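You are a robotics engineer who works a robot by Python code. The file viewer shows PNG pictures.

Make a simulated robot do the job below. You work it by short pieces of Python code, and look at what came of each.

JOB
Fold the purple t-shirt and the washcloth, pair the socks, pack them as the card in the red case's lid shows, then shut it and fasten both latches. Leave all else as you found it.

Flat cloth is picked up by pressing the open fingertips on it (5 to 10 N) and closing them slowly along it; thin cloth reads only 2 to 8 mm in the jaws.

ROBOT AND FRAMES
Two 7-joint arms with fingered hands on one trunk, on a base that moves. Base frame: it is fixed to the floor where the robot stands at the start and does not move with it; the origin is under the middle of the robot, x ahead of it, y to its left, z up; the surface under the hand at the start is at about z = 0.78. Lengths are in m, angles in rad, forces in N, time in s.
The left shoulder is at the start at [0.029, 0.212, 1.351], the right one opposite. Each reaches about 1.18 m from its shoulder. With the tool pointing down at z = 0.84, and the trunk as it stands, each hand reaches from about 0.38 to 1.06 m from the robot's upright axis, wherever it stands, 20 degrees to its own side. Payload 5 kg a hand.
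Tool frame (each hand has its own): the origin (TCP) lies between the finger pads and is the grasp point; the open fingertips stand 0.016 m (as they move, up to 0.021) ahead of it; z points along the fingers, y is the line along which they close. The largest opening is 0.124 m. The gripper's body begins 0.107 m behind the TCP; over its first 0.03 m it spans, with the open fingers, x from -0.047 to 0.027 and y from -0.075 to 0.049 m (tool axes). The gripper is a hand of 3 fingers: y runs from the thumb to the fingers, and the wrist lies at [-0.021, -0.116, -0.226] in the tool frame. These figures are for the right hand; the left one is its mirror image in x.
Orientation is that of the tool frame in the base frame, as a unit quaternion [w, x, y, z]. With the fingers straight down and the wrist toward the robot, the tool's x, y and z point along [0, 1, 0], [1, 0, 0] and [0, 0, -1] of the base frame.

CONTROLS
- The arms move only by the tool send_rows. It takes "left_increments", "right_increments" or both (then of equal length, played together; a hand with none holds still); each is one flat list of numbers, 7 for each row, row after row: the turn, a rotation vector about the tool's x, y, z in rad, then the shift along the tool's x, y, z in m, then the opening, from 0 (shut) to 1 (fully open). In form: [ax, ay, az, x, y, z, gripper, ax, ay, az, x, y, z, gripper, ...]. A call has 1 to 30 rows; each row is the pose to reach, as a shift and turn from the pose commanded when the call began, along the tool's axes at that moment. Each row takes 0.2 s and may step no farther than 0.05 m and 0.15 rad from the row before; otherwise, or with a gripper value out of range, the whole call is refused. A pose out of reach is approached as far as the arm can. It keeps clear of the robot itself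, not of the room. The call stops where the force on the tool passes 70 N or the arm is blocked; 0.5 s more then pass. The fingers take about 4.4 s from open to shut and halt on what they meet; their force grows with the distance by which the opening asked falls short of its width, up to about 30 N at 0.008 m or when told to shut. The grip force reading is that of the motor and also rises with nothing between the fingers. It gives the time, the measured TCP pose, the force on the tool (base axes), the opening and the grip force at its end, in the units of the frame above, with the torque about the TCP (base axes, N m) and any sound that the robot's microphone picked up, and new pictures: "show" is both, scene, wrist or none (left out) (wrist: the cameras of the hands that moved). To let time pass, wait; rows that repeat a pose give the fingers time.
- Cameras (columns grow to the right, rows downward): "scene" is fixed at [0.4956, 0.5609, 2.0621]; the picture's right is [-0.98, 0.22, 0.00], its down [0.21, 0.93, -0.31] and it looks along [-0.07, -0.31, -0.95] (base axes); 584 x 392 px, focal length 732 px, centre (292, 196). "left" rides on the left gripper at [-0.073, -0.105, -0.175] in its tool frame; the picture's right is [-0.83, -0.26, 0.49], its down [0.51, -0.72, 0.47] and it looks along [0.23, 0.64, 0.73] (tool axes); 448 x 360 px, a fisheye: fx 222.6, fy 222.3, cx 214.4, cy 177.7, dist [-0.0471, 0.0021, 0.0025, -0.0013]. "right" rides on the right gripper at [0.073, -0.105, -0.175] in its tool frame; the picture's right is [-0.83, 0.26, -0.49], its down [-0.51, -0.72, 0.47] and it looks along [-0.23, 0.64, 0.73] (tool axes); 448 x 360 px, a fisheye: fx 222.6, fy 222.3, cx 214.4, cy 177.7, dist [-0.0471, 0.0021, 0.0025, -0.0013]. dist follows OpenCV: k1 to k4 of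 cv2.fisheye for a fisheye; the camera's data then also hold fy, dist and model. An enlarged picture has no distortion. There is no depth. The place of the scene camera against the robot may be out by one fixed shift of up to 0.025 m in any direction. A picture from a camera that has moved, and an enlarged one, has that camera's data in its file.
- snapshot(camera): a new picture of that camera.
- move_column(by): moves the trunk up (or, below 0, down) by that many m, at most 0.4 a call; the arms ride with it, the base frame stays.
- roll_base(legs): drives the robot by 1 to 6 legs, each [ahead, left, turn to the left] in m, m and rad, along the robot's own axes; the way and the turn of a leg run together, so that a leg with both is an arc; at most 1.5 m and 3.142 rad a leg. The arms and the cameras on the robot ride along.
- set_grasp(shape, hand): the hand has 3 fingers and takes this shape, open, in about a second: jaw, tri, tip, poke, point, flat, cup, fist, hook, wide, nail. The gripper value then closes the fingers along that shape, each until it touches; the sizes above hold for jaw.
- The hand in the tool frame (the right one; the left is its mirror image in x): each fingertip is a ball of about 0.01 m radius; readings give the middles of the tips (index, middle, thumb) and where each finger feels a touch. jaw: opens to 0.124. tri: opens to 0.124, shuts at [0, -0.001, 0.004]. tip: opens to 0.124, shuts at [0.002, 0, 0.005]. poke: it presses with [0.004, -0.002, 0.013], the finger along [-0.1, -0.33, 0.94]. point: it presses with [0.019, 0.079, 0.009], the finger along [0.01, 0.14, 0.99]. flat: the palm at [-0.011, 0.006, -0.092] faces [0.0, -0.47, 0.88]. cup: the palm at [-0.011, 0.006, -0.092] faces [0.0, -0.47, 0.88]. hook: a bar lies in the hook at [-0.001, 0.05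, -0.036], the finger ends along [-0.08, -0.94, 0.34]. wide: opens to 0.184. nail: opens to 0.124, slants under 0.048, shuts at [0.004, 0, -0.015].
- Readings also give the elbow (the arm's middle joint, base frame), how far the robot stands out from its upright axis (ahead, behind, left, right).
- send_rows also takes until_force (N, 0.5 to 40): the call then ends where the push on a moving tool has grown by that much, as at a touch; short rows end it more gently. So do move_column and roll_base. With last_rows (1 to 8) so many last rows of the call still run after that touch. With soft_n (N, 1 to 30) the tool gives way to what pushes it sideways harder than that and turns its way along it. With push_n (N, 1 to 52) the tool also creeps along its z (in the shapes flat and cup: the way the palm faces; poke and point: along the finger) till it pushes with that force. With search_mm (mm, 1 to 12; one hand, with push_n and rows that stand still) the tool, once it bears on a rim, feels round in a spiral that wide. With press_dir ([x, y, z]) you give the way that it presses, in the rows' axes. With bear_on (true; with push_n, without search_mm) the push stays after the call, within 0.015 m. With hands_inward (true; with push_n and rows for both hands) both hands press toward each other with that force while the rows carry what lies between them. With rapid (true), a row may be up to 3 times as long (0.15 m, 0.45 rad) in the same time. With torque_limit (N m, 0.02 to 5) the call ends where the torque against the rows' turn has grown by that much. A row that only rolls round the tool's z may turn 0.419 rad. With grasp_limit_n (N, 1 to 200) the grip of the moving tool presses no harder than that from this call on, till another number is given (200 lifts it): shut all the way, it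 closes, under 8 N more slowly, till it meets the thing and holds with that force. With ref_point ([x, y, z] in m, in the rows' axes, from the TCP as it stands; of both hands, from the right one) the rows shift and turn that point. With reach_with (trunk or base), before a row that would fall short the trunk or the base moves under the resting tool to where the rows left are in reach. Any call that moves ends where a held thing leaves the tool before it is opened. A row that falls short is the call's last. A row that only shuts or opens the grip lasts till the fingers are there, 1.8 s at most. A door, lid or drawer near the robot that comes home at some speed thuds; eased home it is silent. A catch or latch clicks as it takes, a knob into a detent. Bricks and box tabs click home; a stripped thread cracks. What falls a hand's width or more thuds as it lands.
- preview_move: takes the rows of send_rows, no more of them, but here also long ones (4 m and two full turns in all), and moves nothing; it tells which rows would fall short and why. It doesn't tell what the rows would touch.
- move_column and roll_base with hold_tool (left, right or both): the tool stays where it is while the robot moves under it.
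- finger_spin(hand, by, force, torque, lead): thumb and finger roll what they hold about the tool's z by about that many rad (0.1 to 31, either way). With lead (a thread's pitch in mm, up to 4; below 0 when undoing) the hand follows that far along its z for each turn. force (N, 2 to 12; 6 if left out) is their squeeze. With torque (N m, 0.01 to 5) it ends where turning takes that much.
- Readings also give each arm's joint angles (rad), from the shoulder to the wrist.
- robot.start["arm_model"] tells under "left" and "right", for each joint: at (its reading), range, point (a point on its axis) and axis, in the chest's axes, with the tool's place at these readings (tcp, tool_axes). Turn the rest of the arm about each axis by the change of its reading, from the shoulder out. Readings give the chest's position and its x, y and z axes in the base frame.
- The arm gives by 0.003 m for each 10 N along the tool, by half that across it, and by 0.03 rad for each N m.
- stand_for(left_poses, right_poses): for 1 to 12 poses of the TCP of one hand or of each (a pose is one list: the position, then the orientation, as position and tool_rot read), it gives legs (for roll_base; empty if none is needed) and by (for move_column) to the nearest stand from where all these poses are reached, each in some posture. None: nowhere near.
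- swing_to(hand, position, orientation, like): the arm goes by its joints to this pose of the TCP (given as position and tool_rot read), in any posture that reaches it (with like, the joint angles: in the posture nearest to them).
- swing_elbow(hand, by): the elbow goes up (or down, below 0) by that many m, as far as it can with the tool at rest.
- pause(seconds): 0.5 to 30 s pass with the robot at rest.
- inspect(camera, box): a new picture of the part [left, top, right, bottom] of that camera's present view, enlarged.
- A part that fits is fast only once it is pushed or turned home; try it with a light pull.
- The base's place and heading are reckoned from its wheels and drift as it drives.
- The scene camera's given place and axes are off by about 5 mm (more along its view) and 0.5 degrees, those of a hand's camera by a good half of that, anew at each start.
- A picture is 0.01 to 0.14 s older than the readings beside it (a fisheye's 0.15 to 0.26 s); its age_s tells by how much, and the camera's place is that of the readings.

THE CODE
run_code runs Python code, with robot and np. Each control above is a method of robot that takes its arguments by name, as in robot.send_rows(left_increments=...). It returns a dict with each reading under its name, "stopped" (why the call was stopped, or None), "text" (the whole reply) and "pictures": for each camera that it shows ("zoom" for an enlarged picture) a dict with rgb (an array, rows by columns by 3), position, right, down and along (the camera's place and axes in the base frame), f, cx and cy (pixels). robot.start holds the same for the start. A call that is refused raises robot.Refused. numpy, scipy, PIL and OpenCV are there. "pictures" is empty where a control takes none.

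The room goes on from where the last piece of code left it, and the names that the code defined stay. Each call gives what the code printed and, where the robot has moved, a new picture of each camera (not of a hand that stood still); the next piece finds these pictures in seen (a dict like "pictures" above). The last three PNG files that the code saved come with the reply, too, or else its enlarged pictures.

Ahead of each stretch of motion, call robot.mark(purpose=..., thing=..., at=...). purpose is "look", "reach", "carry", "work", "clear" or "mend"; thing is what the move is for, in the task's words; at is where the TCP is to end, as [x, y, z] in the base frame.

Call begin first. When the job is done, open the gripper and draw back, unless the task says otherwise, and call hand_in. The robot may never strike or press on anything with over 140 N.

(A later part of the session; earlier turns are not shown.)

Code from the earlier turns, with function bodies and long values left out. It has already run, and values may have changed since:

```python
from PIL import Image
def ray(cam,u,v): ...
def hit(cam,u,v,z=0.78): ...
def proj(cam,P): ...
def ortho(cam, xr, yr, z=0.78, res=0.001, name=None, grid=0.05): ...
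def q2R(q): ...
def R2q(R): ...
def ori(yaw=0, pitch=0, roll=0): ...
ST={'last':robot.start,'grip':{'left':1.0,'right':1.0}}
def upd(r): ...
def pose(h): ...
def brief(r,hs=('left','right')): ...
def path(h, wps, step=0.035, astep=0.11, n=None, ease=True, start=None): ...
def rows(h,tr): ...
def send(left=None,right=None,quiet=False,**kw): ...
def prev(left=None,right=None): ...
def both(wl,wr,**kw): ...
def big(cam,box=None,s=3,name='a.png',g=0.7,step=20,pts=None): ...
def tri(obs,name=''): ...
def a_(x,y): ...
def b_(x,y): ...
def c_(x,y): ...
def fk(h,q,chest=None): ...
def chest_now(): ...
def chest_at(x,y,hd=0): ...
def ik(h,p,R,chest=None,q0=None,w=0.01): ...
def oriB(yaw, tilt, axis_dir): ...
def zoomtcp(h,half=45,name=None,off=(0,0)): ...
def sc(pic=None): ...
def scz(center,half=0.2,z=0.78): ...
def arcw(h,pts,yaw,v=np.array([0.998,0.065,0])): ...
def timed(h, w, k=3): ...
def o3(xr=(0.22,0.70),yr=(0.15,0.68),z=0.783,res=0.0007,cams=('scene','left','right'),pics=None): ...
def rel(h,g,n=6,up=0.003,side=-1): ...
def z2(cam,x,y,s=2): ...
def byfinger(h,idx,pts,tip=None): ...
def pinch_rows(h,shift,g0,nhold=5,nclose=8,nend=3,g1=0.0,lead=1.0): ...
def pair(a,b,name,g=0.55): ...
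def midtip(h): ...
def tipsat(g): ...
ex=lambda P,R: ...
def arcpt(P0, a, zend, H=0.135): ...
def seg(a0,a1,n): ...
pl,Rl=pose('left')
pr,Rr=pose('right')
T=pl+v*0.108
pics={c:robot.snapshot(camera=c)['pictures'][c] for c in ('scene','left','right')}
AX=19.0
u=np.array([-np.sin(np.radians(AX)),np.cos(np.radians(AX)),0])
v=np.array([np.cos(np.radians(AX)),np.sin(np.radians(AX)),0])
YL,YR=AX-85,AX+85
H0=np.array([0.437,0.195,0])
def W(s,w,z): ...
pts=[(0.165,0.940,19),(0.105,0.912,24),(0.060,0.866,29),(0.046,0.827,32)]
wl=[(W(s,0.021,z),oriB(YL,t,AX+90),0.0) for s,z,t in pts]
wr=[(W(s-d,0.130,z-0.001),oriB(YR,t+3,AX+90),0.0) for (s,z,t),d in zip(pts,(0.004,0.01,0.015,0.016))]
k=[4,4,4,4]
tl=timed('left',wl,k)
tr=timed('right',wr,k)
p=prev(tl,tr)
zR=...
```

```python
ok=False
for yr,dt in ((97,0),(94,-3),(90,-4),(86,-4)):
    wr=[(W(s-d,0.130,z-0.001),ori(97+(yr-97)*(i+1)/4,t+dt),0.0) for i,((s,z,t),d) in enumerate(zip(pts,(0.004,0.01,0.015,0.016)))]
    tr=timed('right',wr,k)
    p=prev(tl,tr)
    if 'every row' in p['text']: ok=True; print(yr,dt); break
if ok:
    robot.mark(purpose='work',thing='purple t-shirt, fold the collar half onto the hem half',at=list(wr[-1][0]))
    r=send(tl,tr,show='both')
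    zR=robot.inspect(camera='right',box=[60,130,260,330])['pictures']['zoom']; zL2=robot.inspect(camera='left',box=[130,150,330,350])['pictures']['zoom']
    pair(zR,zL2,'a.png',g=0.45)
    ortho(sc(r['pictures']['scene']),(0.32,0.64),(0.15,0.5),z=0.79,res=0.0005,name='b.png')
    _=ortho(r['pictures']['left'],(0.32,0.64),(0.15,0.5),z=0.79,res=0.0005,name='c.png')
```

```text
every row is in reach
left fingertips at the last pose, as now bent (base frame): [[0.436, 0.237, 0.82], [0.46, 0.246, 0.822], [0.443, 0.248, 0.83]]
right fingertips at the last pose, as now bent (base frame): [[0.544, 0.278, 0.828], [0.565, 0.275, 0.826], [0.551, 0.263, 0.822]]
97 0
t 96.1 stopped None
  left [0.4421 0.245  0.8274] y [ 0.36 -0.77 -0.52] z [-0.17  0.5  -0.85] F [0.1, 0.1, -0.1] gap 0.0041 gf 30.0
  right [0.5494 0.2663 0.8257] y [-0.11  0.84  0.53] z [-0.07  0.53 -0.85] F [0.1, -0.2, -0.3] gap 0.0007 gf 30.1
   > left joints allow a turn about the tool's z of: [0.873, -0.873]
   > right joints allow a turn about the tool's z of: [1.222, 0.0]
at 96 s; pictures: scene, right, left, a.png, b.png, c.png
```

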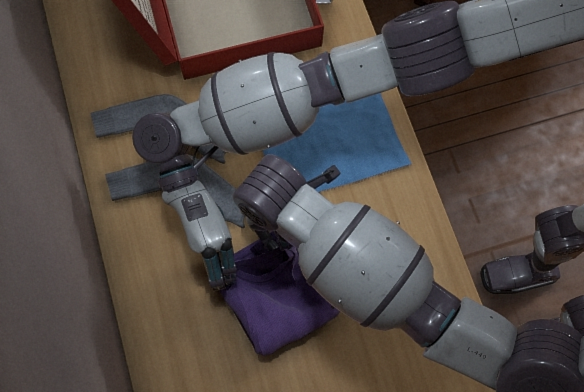

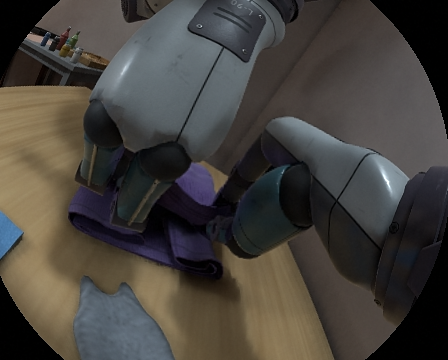

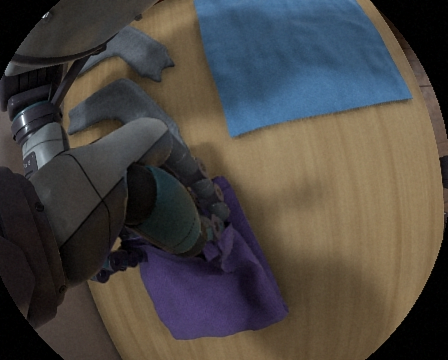

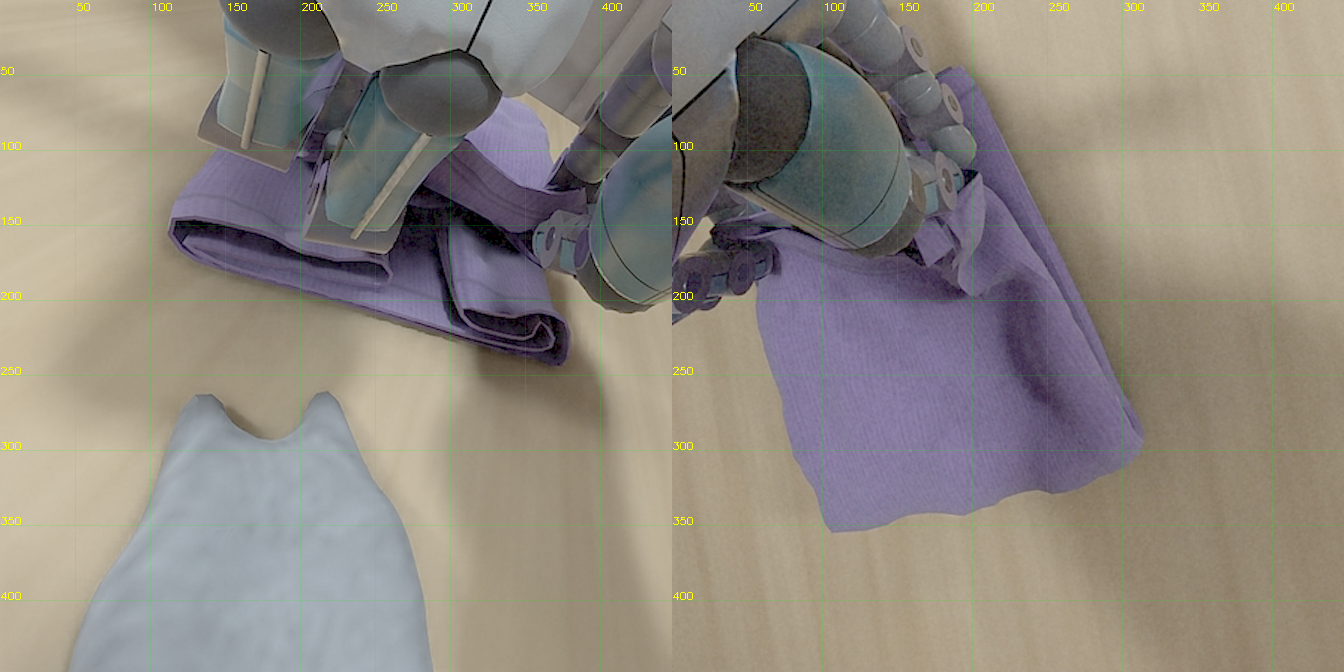

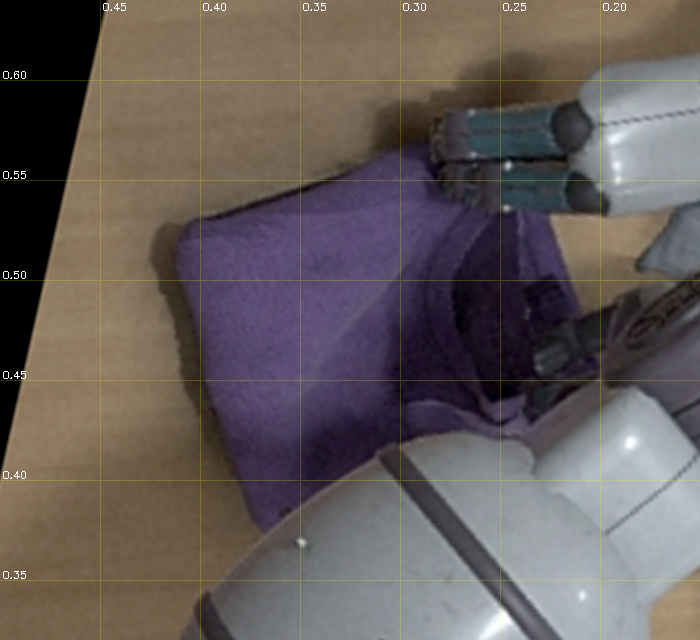

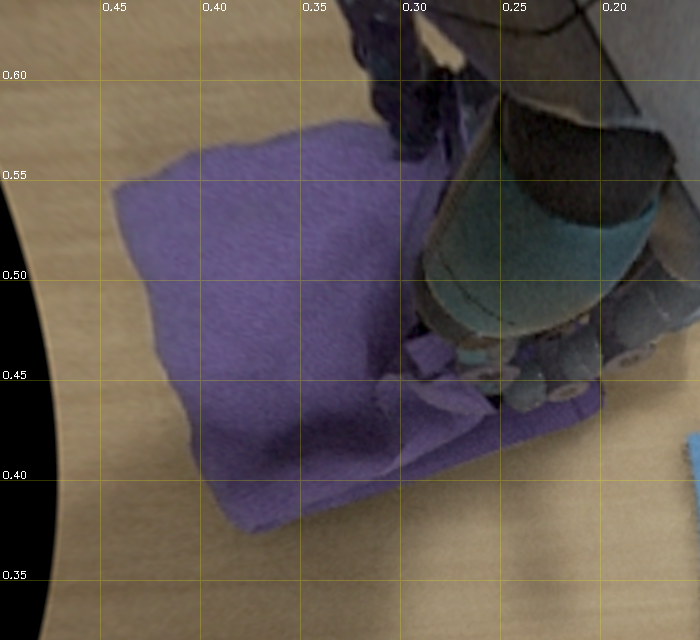

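```python
robot.mark(purpose='clear',thing='purple t-shirt, shoulders',at=[0.53,0.19,0.90])
tl=rel('left',0.45,9,side=-1,up=-0.003); tr=rel('right',0.28,6,side=1,up=-0.006)
pe,Re,_=tr[-1]; zz=Re.as_matrix()[:,2]; yy=Re.as_matrix()[:,1]
ex_=path('right',[(pe+[0.003,-0.035,0.012],Re,0.28),(pe+[0.0,-0.09,0.07],ori(75,15),0.28)],n=9,start=(pe,Re)); ex_=[(a,b,0.28) for a,b,c in ex_]
tr=tr+ex_; tl=tl+[tl[-1]]*(len(tr)-len(tl))
p=prev(tl,tr)
if 'every row' in p['text']:
    r=send(tl,tr,show='both')
    zR=robot.inspect(camera='right',box=[60,130,240,310])['pictures']['zoom']; zL2=robot.inspect(camera='left',box=[150,160,310,320])['pictures']['zoom']
    pair(zR,zL2,'a.png',g=0.45)
    zs=scz((0.47,0.3),0.12); _=big(zs,s=2,name='c.png',g=0.5,step=50)
```

```text
every row is in reach
left fingertips at the last pose, as now bent (base frame): [[0.427, 0.257, 0.831], [0.45, 0.265, 0.832], [0.433, 0.268, 0.841]]
right fingertips at the last pose, as now bent (base frame): [[0.548, 0.202, 0.896], [0.565, 0.191, 0.896], [0.548, 0.185, 0.896]]
t 100.3 stopped None
  left [0.4334 0.2644 0.8392] y [ 0.36 -0.77 -0.52] z [-0.17  0.5  -0.85] F [0.2, 0.1, -0.2] gap 0.054 gf 0.0
  right [0.5486 0.1893 0.8977] y [0.25 0.93 0.26] z [ 0.07  0.25 -0.97] F [0.1, -0.2, -0.1] gap 0.0359 gf 0.1
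   > left joints allow a turn about the tool's z of: [0.698, -1.571]
   > right joints allow a turn about the tool's z of: [1.047, -1.92]
at 100 s; pictures: scene, right, left, a.png, c.png
```

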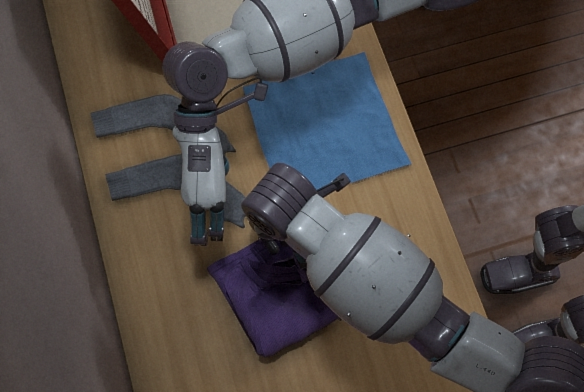

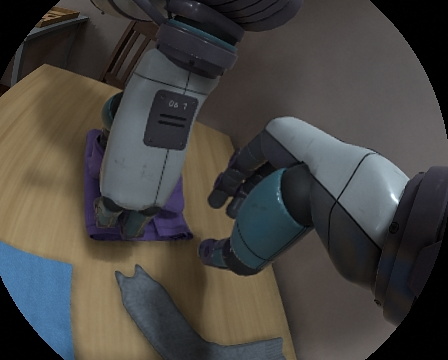

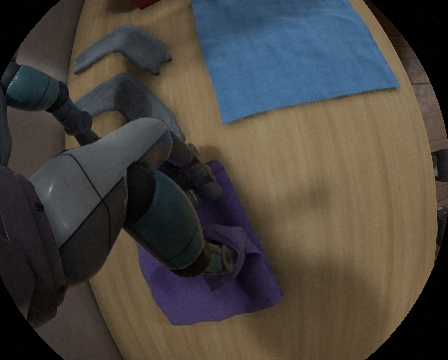

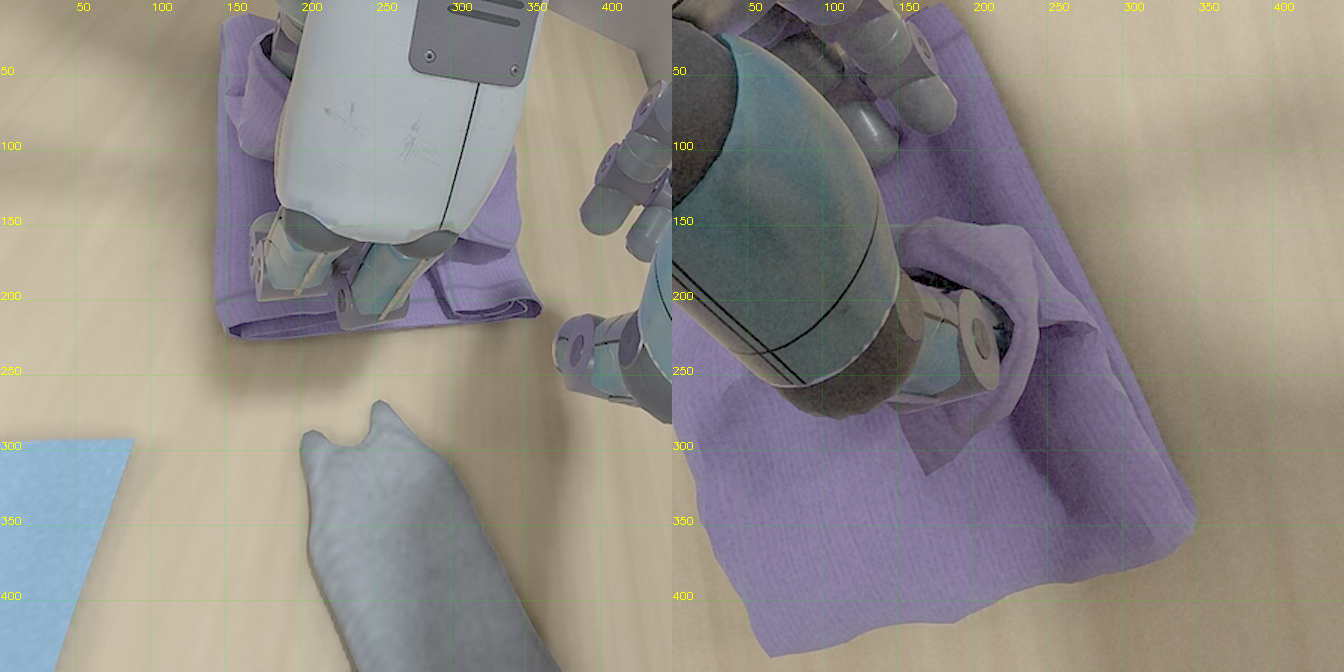

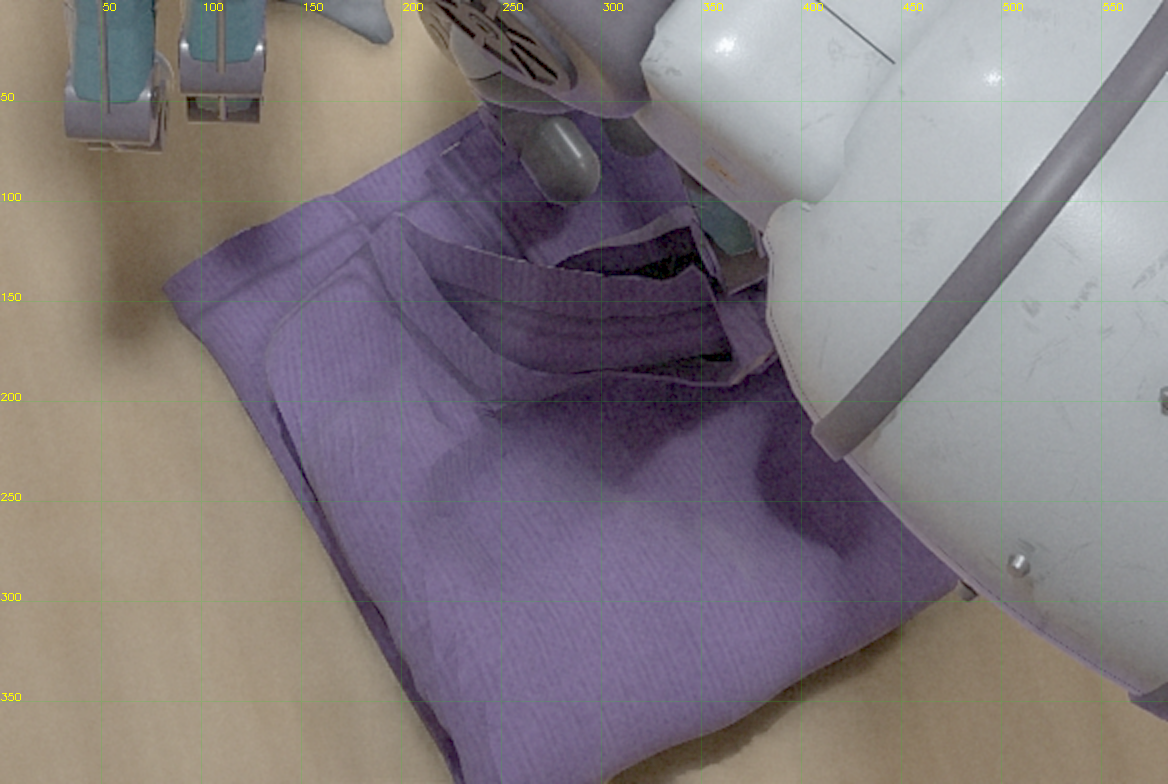

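```python
p,R=pose('left'); print(p+R.apply(ST['last']['left_fingertips'][2]))
w=[]
for s_,z_,g,tlt in ((0.07,0.846,0.33,35),(0.04,0.836,0.24,38),(0.012,0.836,0.24,38),(-0.015,0.848,0.24,36)):
    R=oriB(YL,tlt,AX+90); t,f=tipsat(g); P=W(s_,0.016,z_)-R.apply(t); w.append((P,R,g)); print(P,P+R.apply(f))
tl=timed('left',w,[3,3,4,4])
p=prev(left=tl)
if 'every row' in p['text']:
    robot.mark(purpose='work',thing='purple t-shirt, lay the near shoulder corner flat',at=list(w[-1][0]))
    r=send(left=tl,show='both')
    zR=robot.inspect(camera='right',box=[60,130,240,310])['pictures']['zoom']; zL2=robot.inspect(camera='left',box=[130,180,310,360])['pictures']['zoom']
    pair(zR,zL2,'a.png',g=0.45)
    zs=scz((0.47,0.3),0.12); _=big(zs,s=2,name='c.png',g=0.5,step=50)
```

```text
[0.4197 0.296  0.8551]
[0.4407 0.2416 0.8313] [0.4468 0.2199 0.8094]
[0.4483 0.218  0.8233] [0.4522 0.2013 0.8036]
[0.4575 0.1915 0.8233] [0.4613 0.1748 0.8036]
[0.4664 0.1655 0.836 ] [0.4705 0.1482 0.817 ]
left hand would fall short: row 9, 10, 11, 12, 13, 14 (row 9: the arm would meet the other arm; short by 0.007 m and 0.0 rad; the last pose is in reach with the trunk moved by -0.1 m; with reach_with the robot looks for a place from which the rows are in reach)
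left fingertips at the last pose, as now bent (base frame): [[0.47, 0.138, 0.809], [0.493, 0.147, 0.809], [0.452, 0.196, 0.854]]
at 100 s; pictures: scene
```

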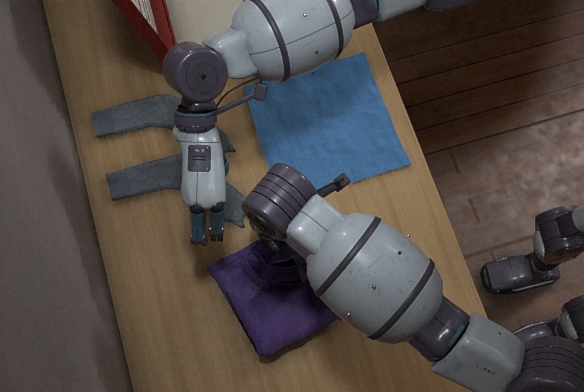

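```python
tr=path('right',[([0.40,0.06,0.93],ori(35),0.25)],n=14)
p=prev(tl,tr)
if 'every row' in p['text']:
    robot.mark(purpose='work',thing='purple t-shirt, lay the near shoulder corner flat',at=list(w[-1][0]))
    r=send(tl,tr,show='both')
    zR=robot.inspect(camera='right',box=[60,80,240,260])['pictures']['zoom']; zL2=robot.inspect(camera='left',box=[130,180,310,360])['pictures']['zoom']
    pair(zR,zL2,'a.png',g=0.45)
    zs=scz((0.47,0.3),0.12); _=big(zs,s=2,name='c.png',g=0.5,step=50)
```

```text
left hand would fall short: row 5, 6 (row 5: the arm would meet the other arm; short by 0.009 m and 0.017 rad; the last pose is in reach with the trunk moved by -0.1 m; with reach_with the robot looks for a place from which the rows are in reach)
right hand would fall short: row 5, 6 (row 5: the arm would meet the other arm; short by 0.013 m and 0.052 rad; another posture of the arm reaches the last pose; with reach_with the robot looks for a place from which the rows are in reach)
left fingertips at the last pose, as now bent (base frame): [[0.47, 0.138, 0.809], [0.493, 0.147, 0.809], [0.452, 0.196, 0.854]]
right fingertips at the last pose, as now bent (base frame): [[0.417, 0.083, 0.926], [0.43, 0.063, 0.926], [0.377, 0.044, 0.928]]
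at 100 s; pictures: scene
```

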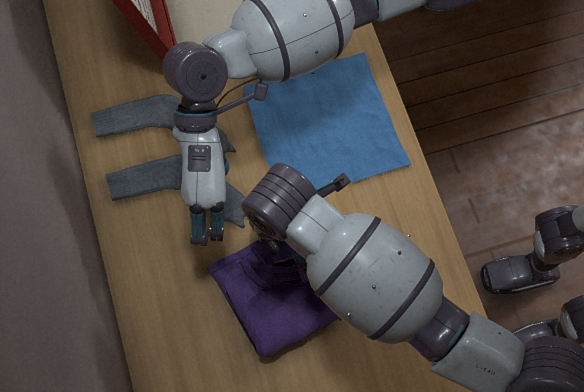

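```python
pl,Rl=pose('left')
tl=[(pl,Rl,ST['grip']['left'])]*4+timed('left',w,[3,3,4,4])
tr=timed('right',[([0.51,0.07,0.93],ori(55,5),0.25),([0.36,-0.07,0.95],ori(15),0.25)],[6,12])
p=prev(tl,tr)
if 'every row' in p['text']:
    robot.mark(purpose='work',thing='purple t-shirt, lay the near shoulder corner flat',at=list(w[-1][0]))
    r=send(tl,tr,show='both')
    zR=robot.inspect(camera='right',box=[0,40,140,180])['pictures']['zoom']; zL2=robot.inspect(camera='left',box=[130,180,310,360])['pictures']['zoom']
    pair(zR,zL2,'a.png',g=0.45)
    zs=scz((0.47,0.3),0.12); _=big(zs,s=2,name='c.png',g=0.5,step=50)
```

```text
every row is in reach
left fingertips at the last pose, as now bent (base frame): [[0.47, 0.138, 0.809], [0.493, 0.147, 0.809], [0.452, 0.196, 0.854]]
right fingertips at the last pose, as now bent (base frame): [[0.384, -0.054, 0.946], [0.39, -0.077, 0.946], [0.333, -0.077, 0.948]]
t 103.4 stopped stopped in row 13 (left hand): the held thing left the tool; the commanded pose is now the measured one
  left [0.4545 0.2004 0.8226] y [ 0.34 -0.71 -0.62] z [-0.21  0.58 -0.79] F [0.3, 0.3, -0.2] gap 0.0274 gf 0.1
  right [ 0.4376 -0.0221  0.9463] y [0.84 0.53 0.04] z [ 0.03  0.02 -1.  ] F [0.1, 0.0, -0.2] gap 0.0318 gf 0.0
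   > left joints allow a turn about the tool's z of: [0.524, -1.745]
   > right joints allow a turn about the tool's z of: [2.967, -2.967]
   > stopped in row 13 (left hand): the held thing left the tool; the commanded pose is now the measured one
at 104 s; pictures: scene, right, left, a.png, c.png
```

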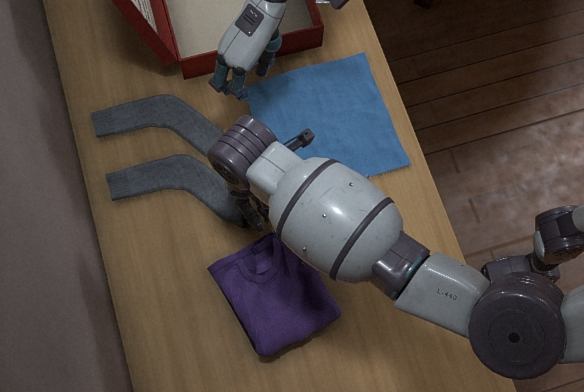

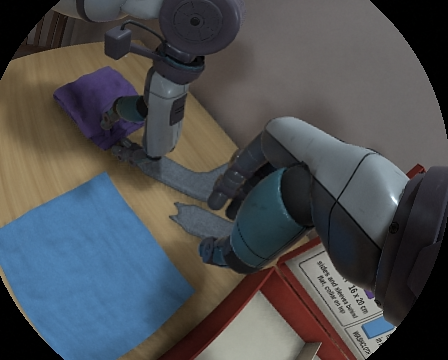

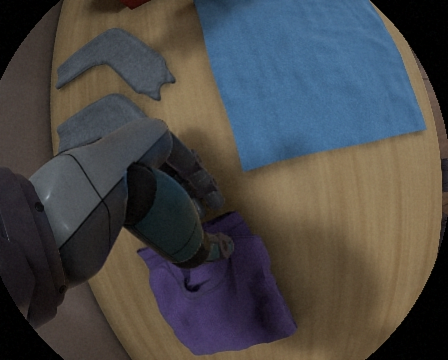

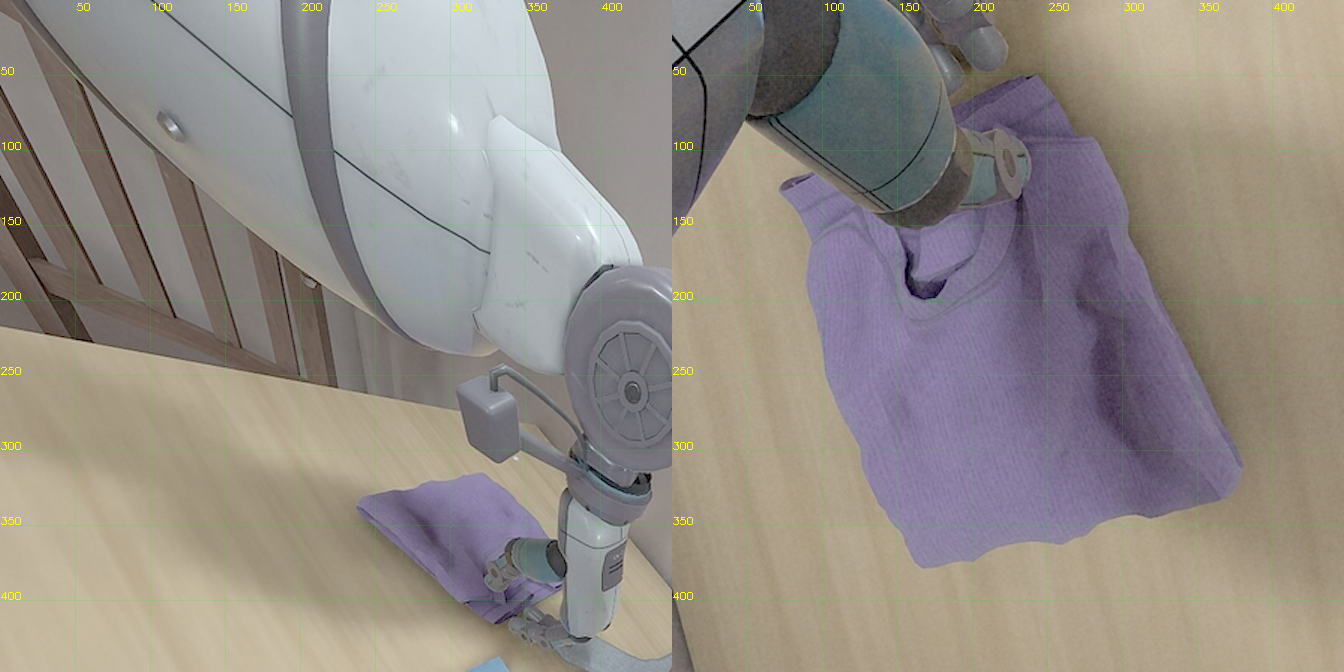

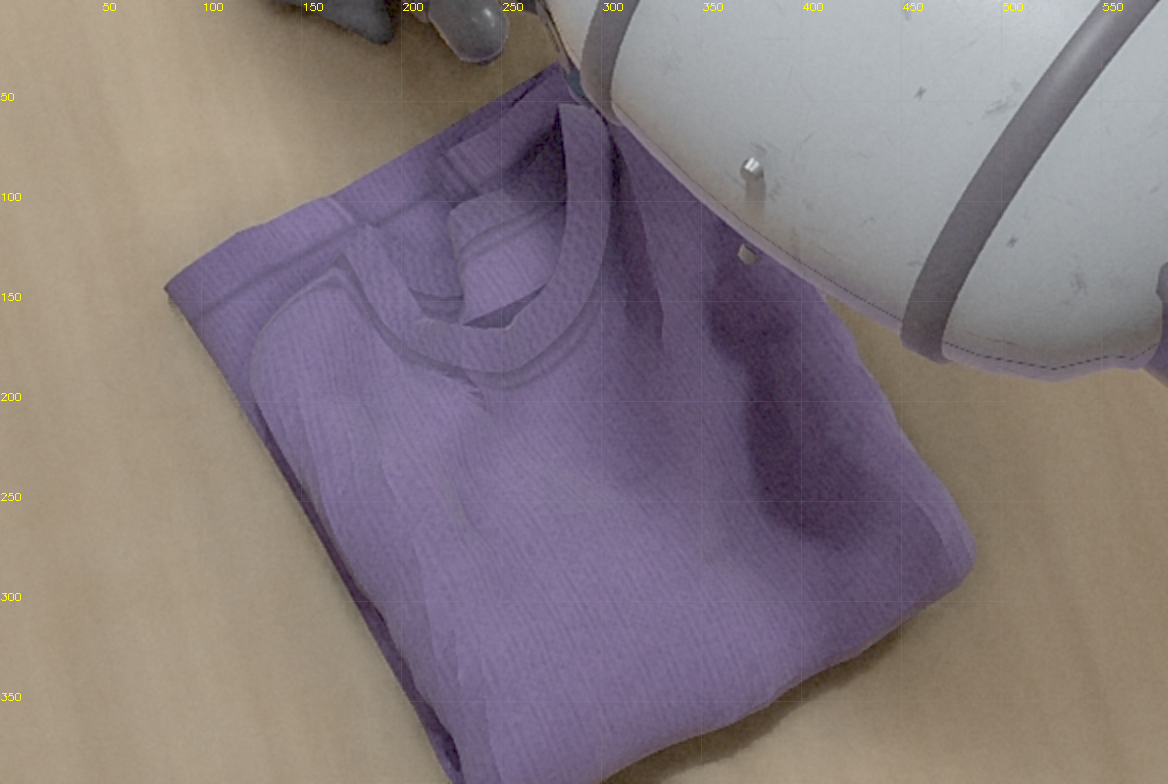

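```python
ST['grip']['left']=0.24
pl,Rl=pose('left')
tl=timed('left',[(pl+[0.006,-0.018,0.03],Rl,0.24),([0.36,0.27,0.93],ori(-40,-10),0.22),([0.205,0.445,0.91],ori(5),0.21)],[3,6,9])
tr=path('right',[([0.232,-0.095,0.91],ori(5),0.21)],n=12); tr+=[tr[-1]]*6
p=prev(tl,tr)
if 'every row' in p['text']:
    robot.mark(purpose='reach',thing='washcloth, near corners',at=[0.225,-0.097,0.80])
    r=send(tl,tr,show='both'); S5=r['pictures']
    r=upd(robot.roll_base(legs=[[0,-0.335,0]],hold_tool='right')); brief(r); print(r['robot x, y, heading'])
```

```text
every row is in reach
left fingertips at the last pose, as now bent (base frame): [[0.231, 0.439, 0.905], [0.228, 0.463, 0.905], [0.18, 0.443, 0.906]]
right fingertips at the last pose, as now bent (base frame): [[0.256, -0.085, 0.905], [0.258, -0.109, 0.905], [0.206, -0.098, 0.907]]
t 107.8 stopped None
  left [0.2049 0.4446 0.9101] y [ 1.    0.09 -0.01] z [-0.01 -0.   -1.  ] F [0.2, 0.1, 0.0] gap 0.0252 gf 0.0
  right [ 0.2322 -0.096   0.9096] y [1.   0.09 0.  ] z [ 0.  0. -1.] F [0.1, -0.2, -0.1] gap 0.0252 gf 0.0
   > left joints allow a turn about the tool's z of: [4.887, -0.349]
   > right joints allow a turn about the tool's z of: [2.269, -0.349]
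t 115.2 stopped None
  left [0.2038 0.1021 0.9102] y [ 1.    0.09 -0.01] z [-0.01 -0.   -1.  ] F [-0.3, 0.1, -0.1] gap 0.0252 gf 0.0
  right [ 0.2302 -0.1038  0.9101] y [1.   0.08 0.  ] z [ 0.  0. -1.] F [0.2, -0.1, 0.0] gap 0.0252 gf 0.1
[-0.2579, 0.0206, -0.002]
at 115 s; pictures: scene, right, left
```

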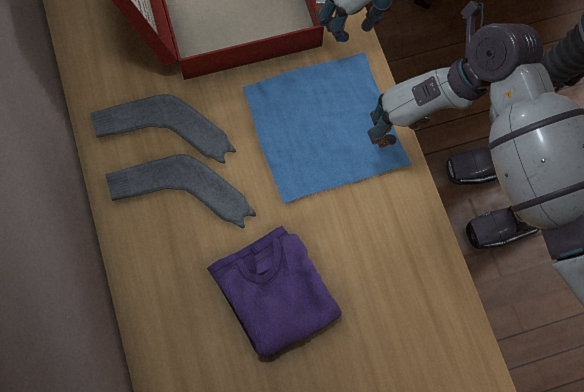

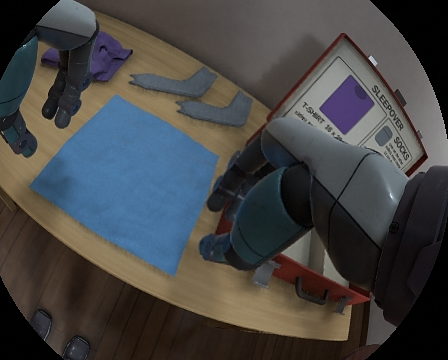

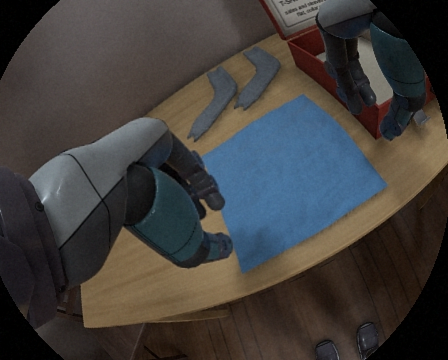

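```python
S6=dict(seen)
def oo(cams,xr,yr,z,res,name,grid=0.05):
    Image.fromarray(np.hstack([ortho(c,xr,yr,z=z,res=res,grid=grid) for c in cams])).save(name)
oo([S6['left'],S6['right'],sc(S6['scene'])],(0.14,0.52),(-0.19,0.19),0.779,0.0007,'a.png')
zs=scz((0.47,0.3),0.13); _=ortho(zs,(0.34,0.62),(0.16,0.46),z=0.795,res=0.0004,name='b.png',grid=0.02)
zl=robot.inspect(camera='right',box=[30,10,150,110])['pictures']['zoom']; _=big(zl,s=2,name='c.png',g=0.5,step=0)
```

```text
at 115 s; pictures: a.png, b.png, c.png
```

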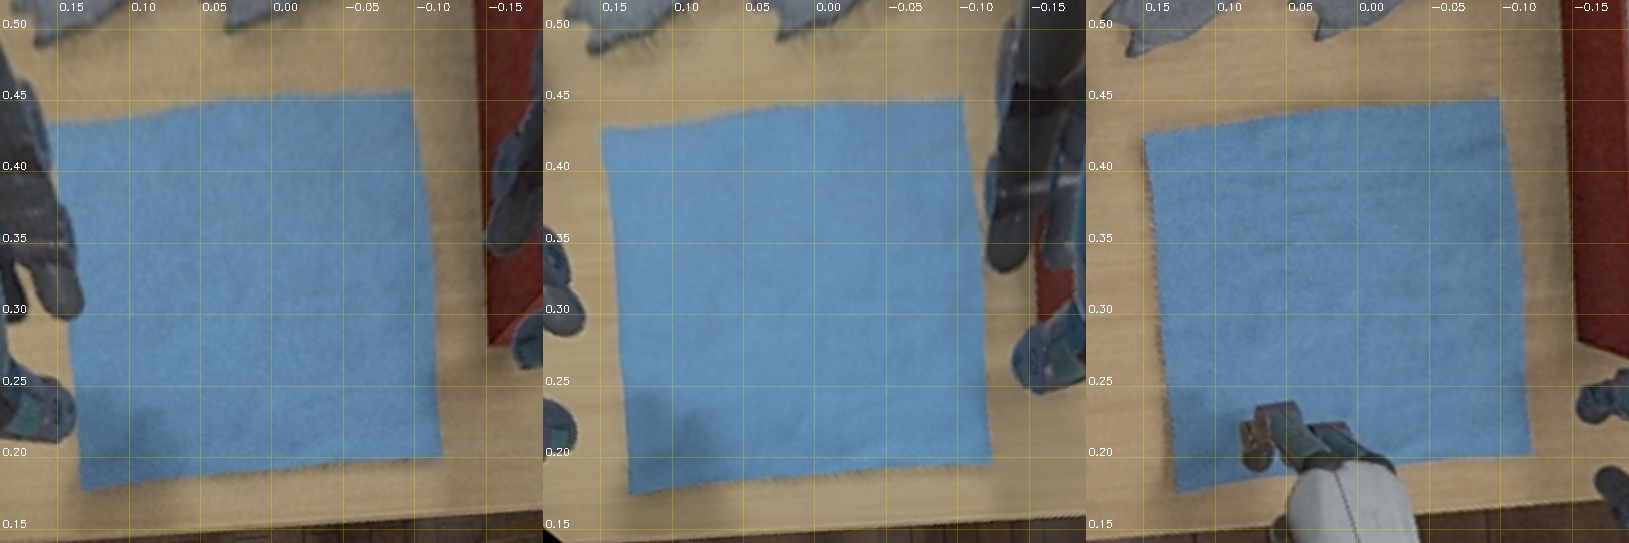

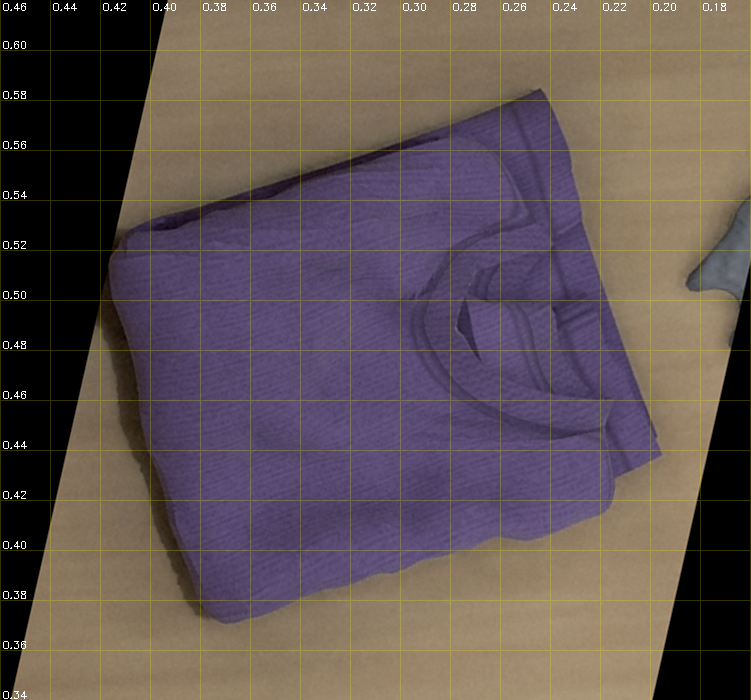

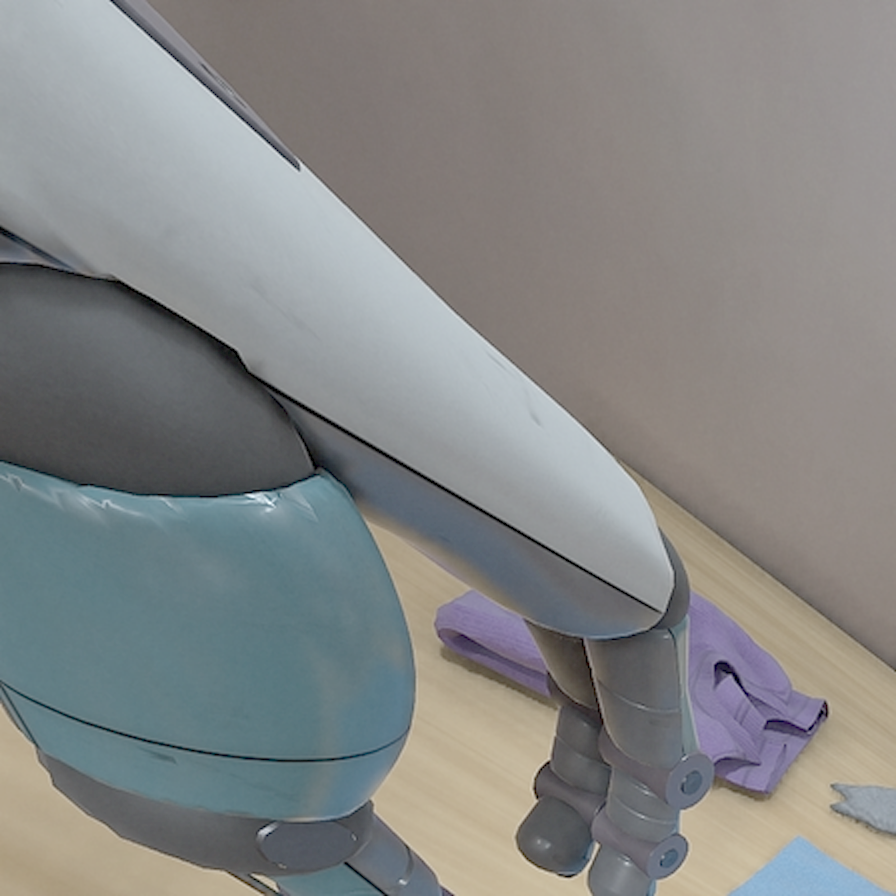

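```python
YW=4.5
vw=np.array([np.cos(np.radians(YW)),np.sin(np.radians(YW)),0])
robot.mark(purpose='reach',thing='washcloth, near corners',at=[0.2235,-0.097,0.796])
tl,tr=both([([0.2085,0.110,0.804],ori(YW),0.21)],[([0.2235,-0.097,0.802],ori(YW),0.21)],step=0.03)
r=send(tl,tr)
r=send(pinch_rows('left',vw*0.013,0.21),pinch_rows('right',vw*0.013,0.21),push_n=7,show='both')
print(r['left_fingertips'],r['right_fingertips'])
pair(zoomtcp('left',60),zoomtcp('right',60),'a.png',g=0.6)
oo([r['pictures']['left'],r['pictures']['right'],sc(r['pictures']['scene'])],(0.14,0.52),(-0.19,0.19),0.779,0.0007,'b.png')
```

```text
t 116.9 stopped None
  left [0.208  0.1097 0.8044] y [ 1.    0.08 -0.  ] z [ 0. -0. -1.] F [0.2, 0.1, -0.1] gap 0.0252 gf 0.0
  right [ 0.2236 -0.0964  0.8025] y [1.   0.08 0.  ] z [ 0.  0. -1.] F [0.1, -0.2, 0.3] gap 0.0252 gf 0.0
   > left joints allow a turn about the tool's z of: [5.061, -0.698]
   > right joints allow a turn about the tool's z of: [1.047, -4.712]
t 120.7 stopped None
  left [0.2215 0.111  0.7971] y [1.   0.08 0.01] z [ 0.01 -0.01 -1.  ] F [-1.1, 1.5, 7.7] gap 0.0026 gf 30.1
  right [ 0.2359 -0.0959  0.7949] y [1.   0.07 0.  ] z [ 0.  0. -1.] F [0.3, -1.8, 7.4] gap 0.0041 gf 30.2
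   > left_mean force: [-2.15, -0.15, 7.76]
   > right_mean force: [-1.73, -0.32, 7.52]
   > right_touch: [[0.0143, 0.01, 0.0155], -, -]
   > left joints allow a turn about the tool's z of: [4.887, -0.698]
   > right joints allow a turn about the tool's z of: [1.047, -4.712]
[[-0.01, 0.007, 0.004], [0.0169, 0.0076, 0.0029], [-0.0012, -0.0012, 0.0]] [[0.0104, 0.0098, 0.0035], [-0.0159, 0.0071, 0.0024], [-0.0001, -0.0037, -0.0007]]
at 121 s; pictures: scene, right, left, a.png, b.png
```

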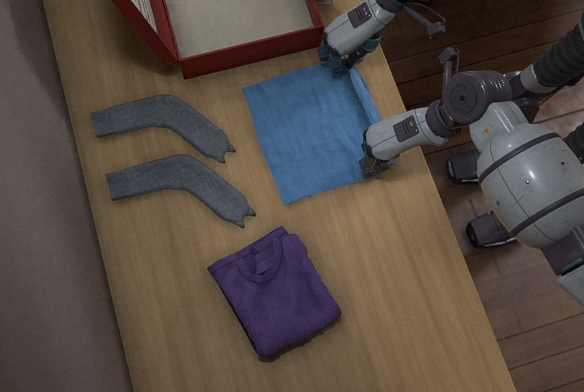

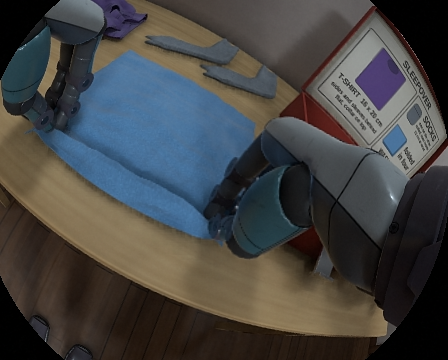

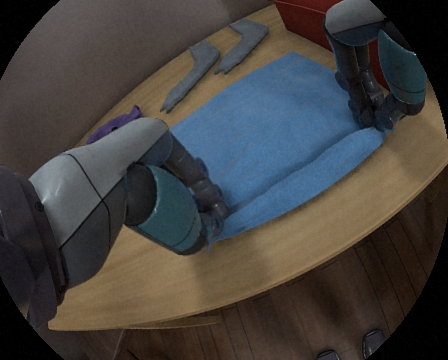

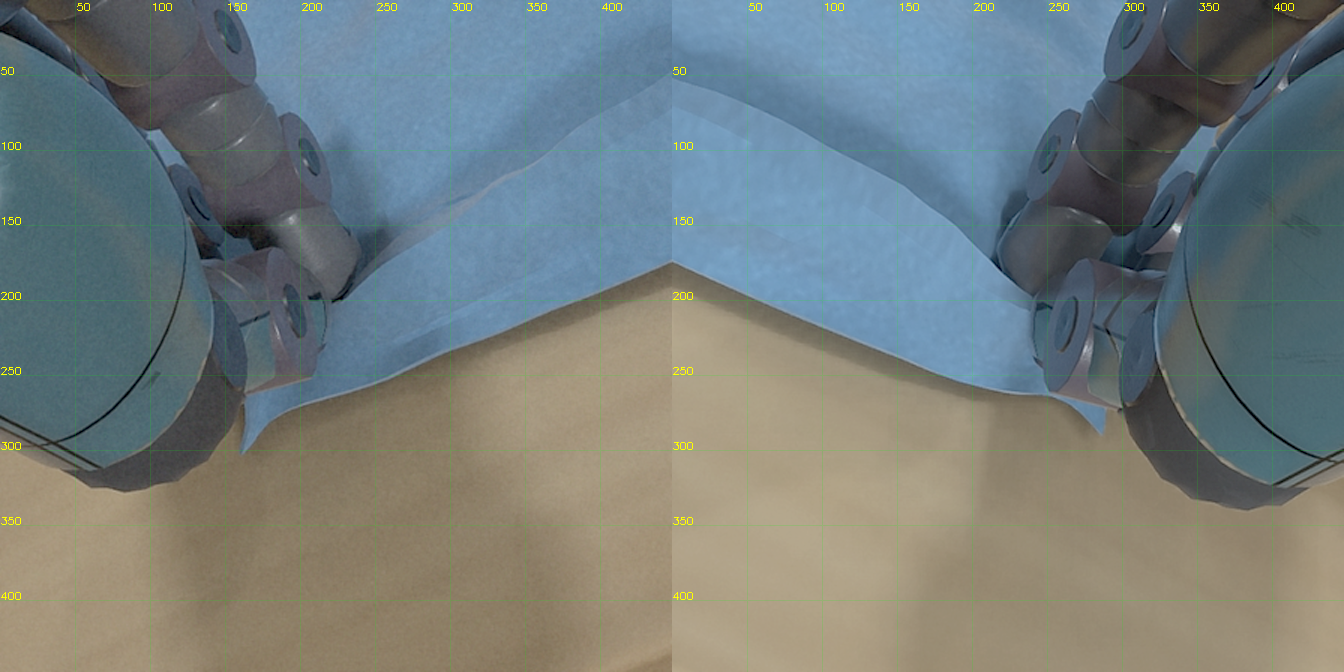

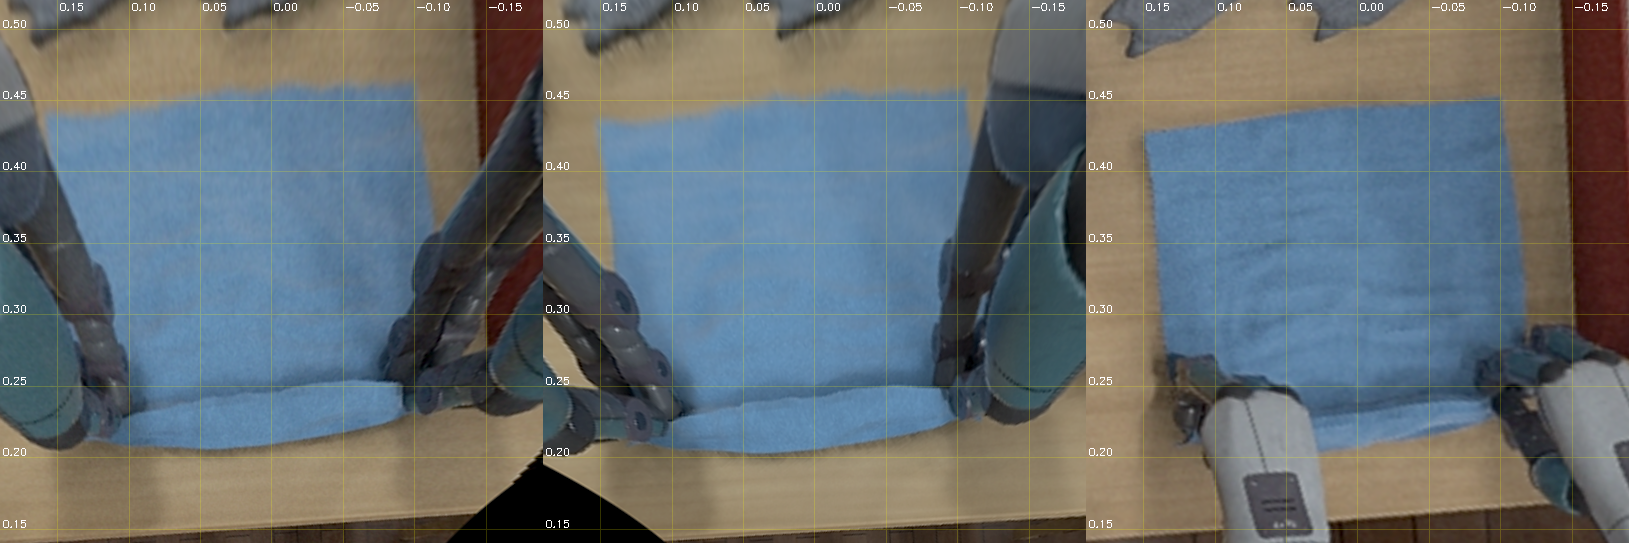

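```python
PL0,_=pose('left');PR0,_=pose('right')
def foldarc(P0,d,D,H,zend,n,Rf,dz=0.003):
    out=[]
    for i in range(1,n+1):
        a=i/n; a=a-0.35*np.sin(2*np.pi*a)/(2*np.pi); th=np.pi*a
        p=P0+d*D*(1-np.cos(th))/2; p=p.copy(); p[2]=P0[2]+H*np.sin(th)+(zend-P0[2])*a+dz
        out.append((p,Rf(a),0.0))
    return out
tl=foldarc(PL0,vw,0.177,0.078,0.812,16,lambda a:ori(YW,-42*a)); tr=foldarc(PR0,vw,0.179,0.078,0.810,16,lambda a:ori(YW,-42*a))
p=prev(tl,tr)
if 'every row' in p['text']:
    robot.mark(purpose='work',thing='washcloth, fold in half',at=list(tr[-1][0]))
    r=send(tl,tr,show='both')
    oo([r['pictures']['left'],r['pictures']['right'],sc(r['pictures']['scene'])],(0.22,0.52),(-0.19,0.19),0.782,0.0007,'b.png')
```

```text
every row is in reach
left fingertips at the last pose, as now bent (base frame): [[0.4, 0.118, 0.804], [0.4, 0.141, 0.804], [0.4, 0.129, 0.81]]
right fingertips at the last pose, as now bent (base frame): [[0.418, -0.073, 0.799], [0.419, -0.097, 0.801], [0.413, -0.082, 0.81]]
t 122.9 stopped stopped in row 3 (left hand): the held thing left the tool; the commanded pose is now the measured one
  left [0.2274 0.1114 0.8265] y [ 0.99  0.08 -0.09] z [-0.09 -0.   -1.  ] F [0.2, 0.1, -0.3] gap 0.0 gf 24.8
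  right [ 0.2419 -0.0956  0.8224] y [ 0.99  0.08 -0.09] z [-0.09 -0.01 -1.  ] F [0.1, 0.0, -0.1] gap 0.003 gf 30.3
   > left joints allow a turn about the tool's z of: [4.538, -1.396]
   > right joints allow a turn about the tool's z of: [0.873, -4.363]
   > stopped in row 3 (left hand): the held thing left the tool; the commanded pose is now the measured one
at 123 s; pictures: scene, right, left, b.png
```

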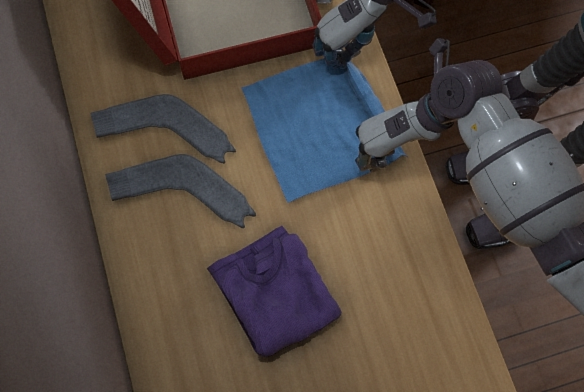

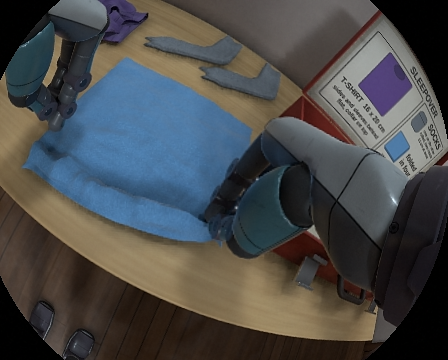

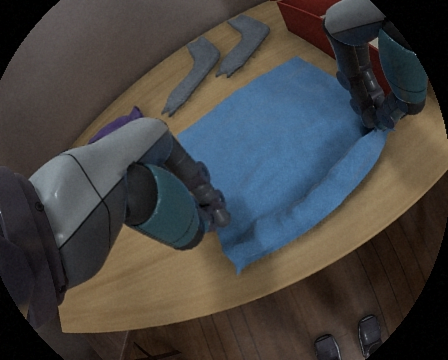

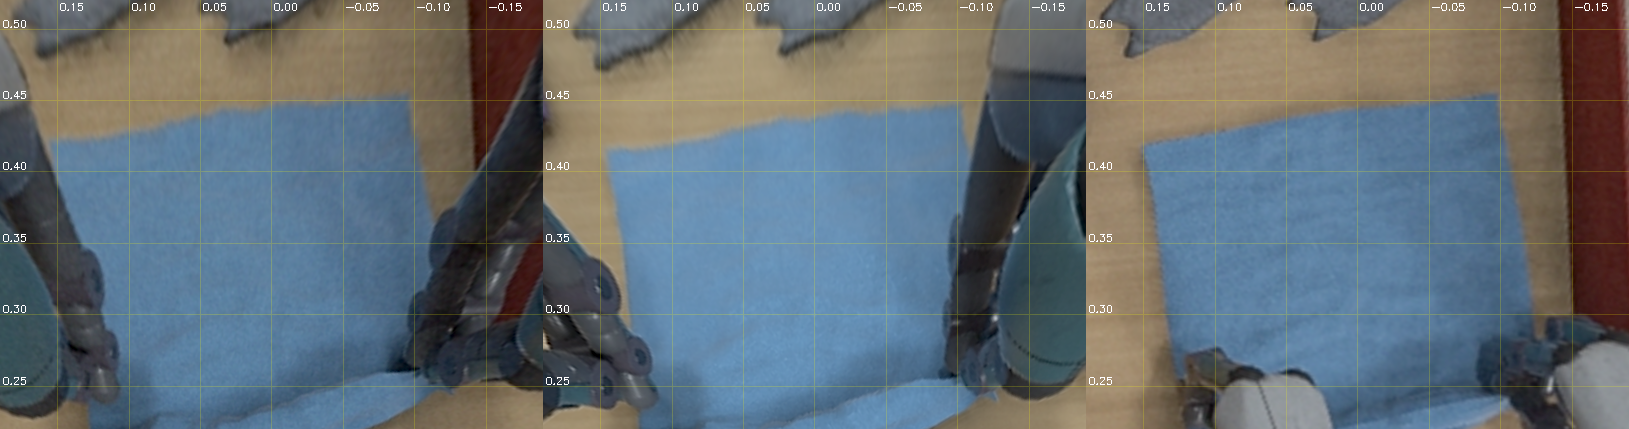

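```python
zL=robot.inspect(camera='left',box=[190,190,290,290])['pictures']['zoom']
zR=robot.inspect(camera='right',box=[10,105,100,195])['pictures']['zoom']
pair(zL,zR,'a.png',g=0.7)
oo([zL,zR],(0.14,0.30),(0.03,0.19),0.782,0.0003,'b.png',grid=0.02)
_=big(zoomtcp('right',50),s=2,name='c.png',g=0.7,step=0)
```

```text
at 123 s; pictures: a.png, b.png, c.png
```

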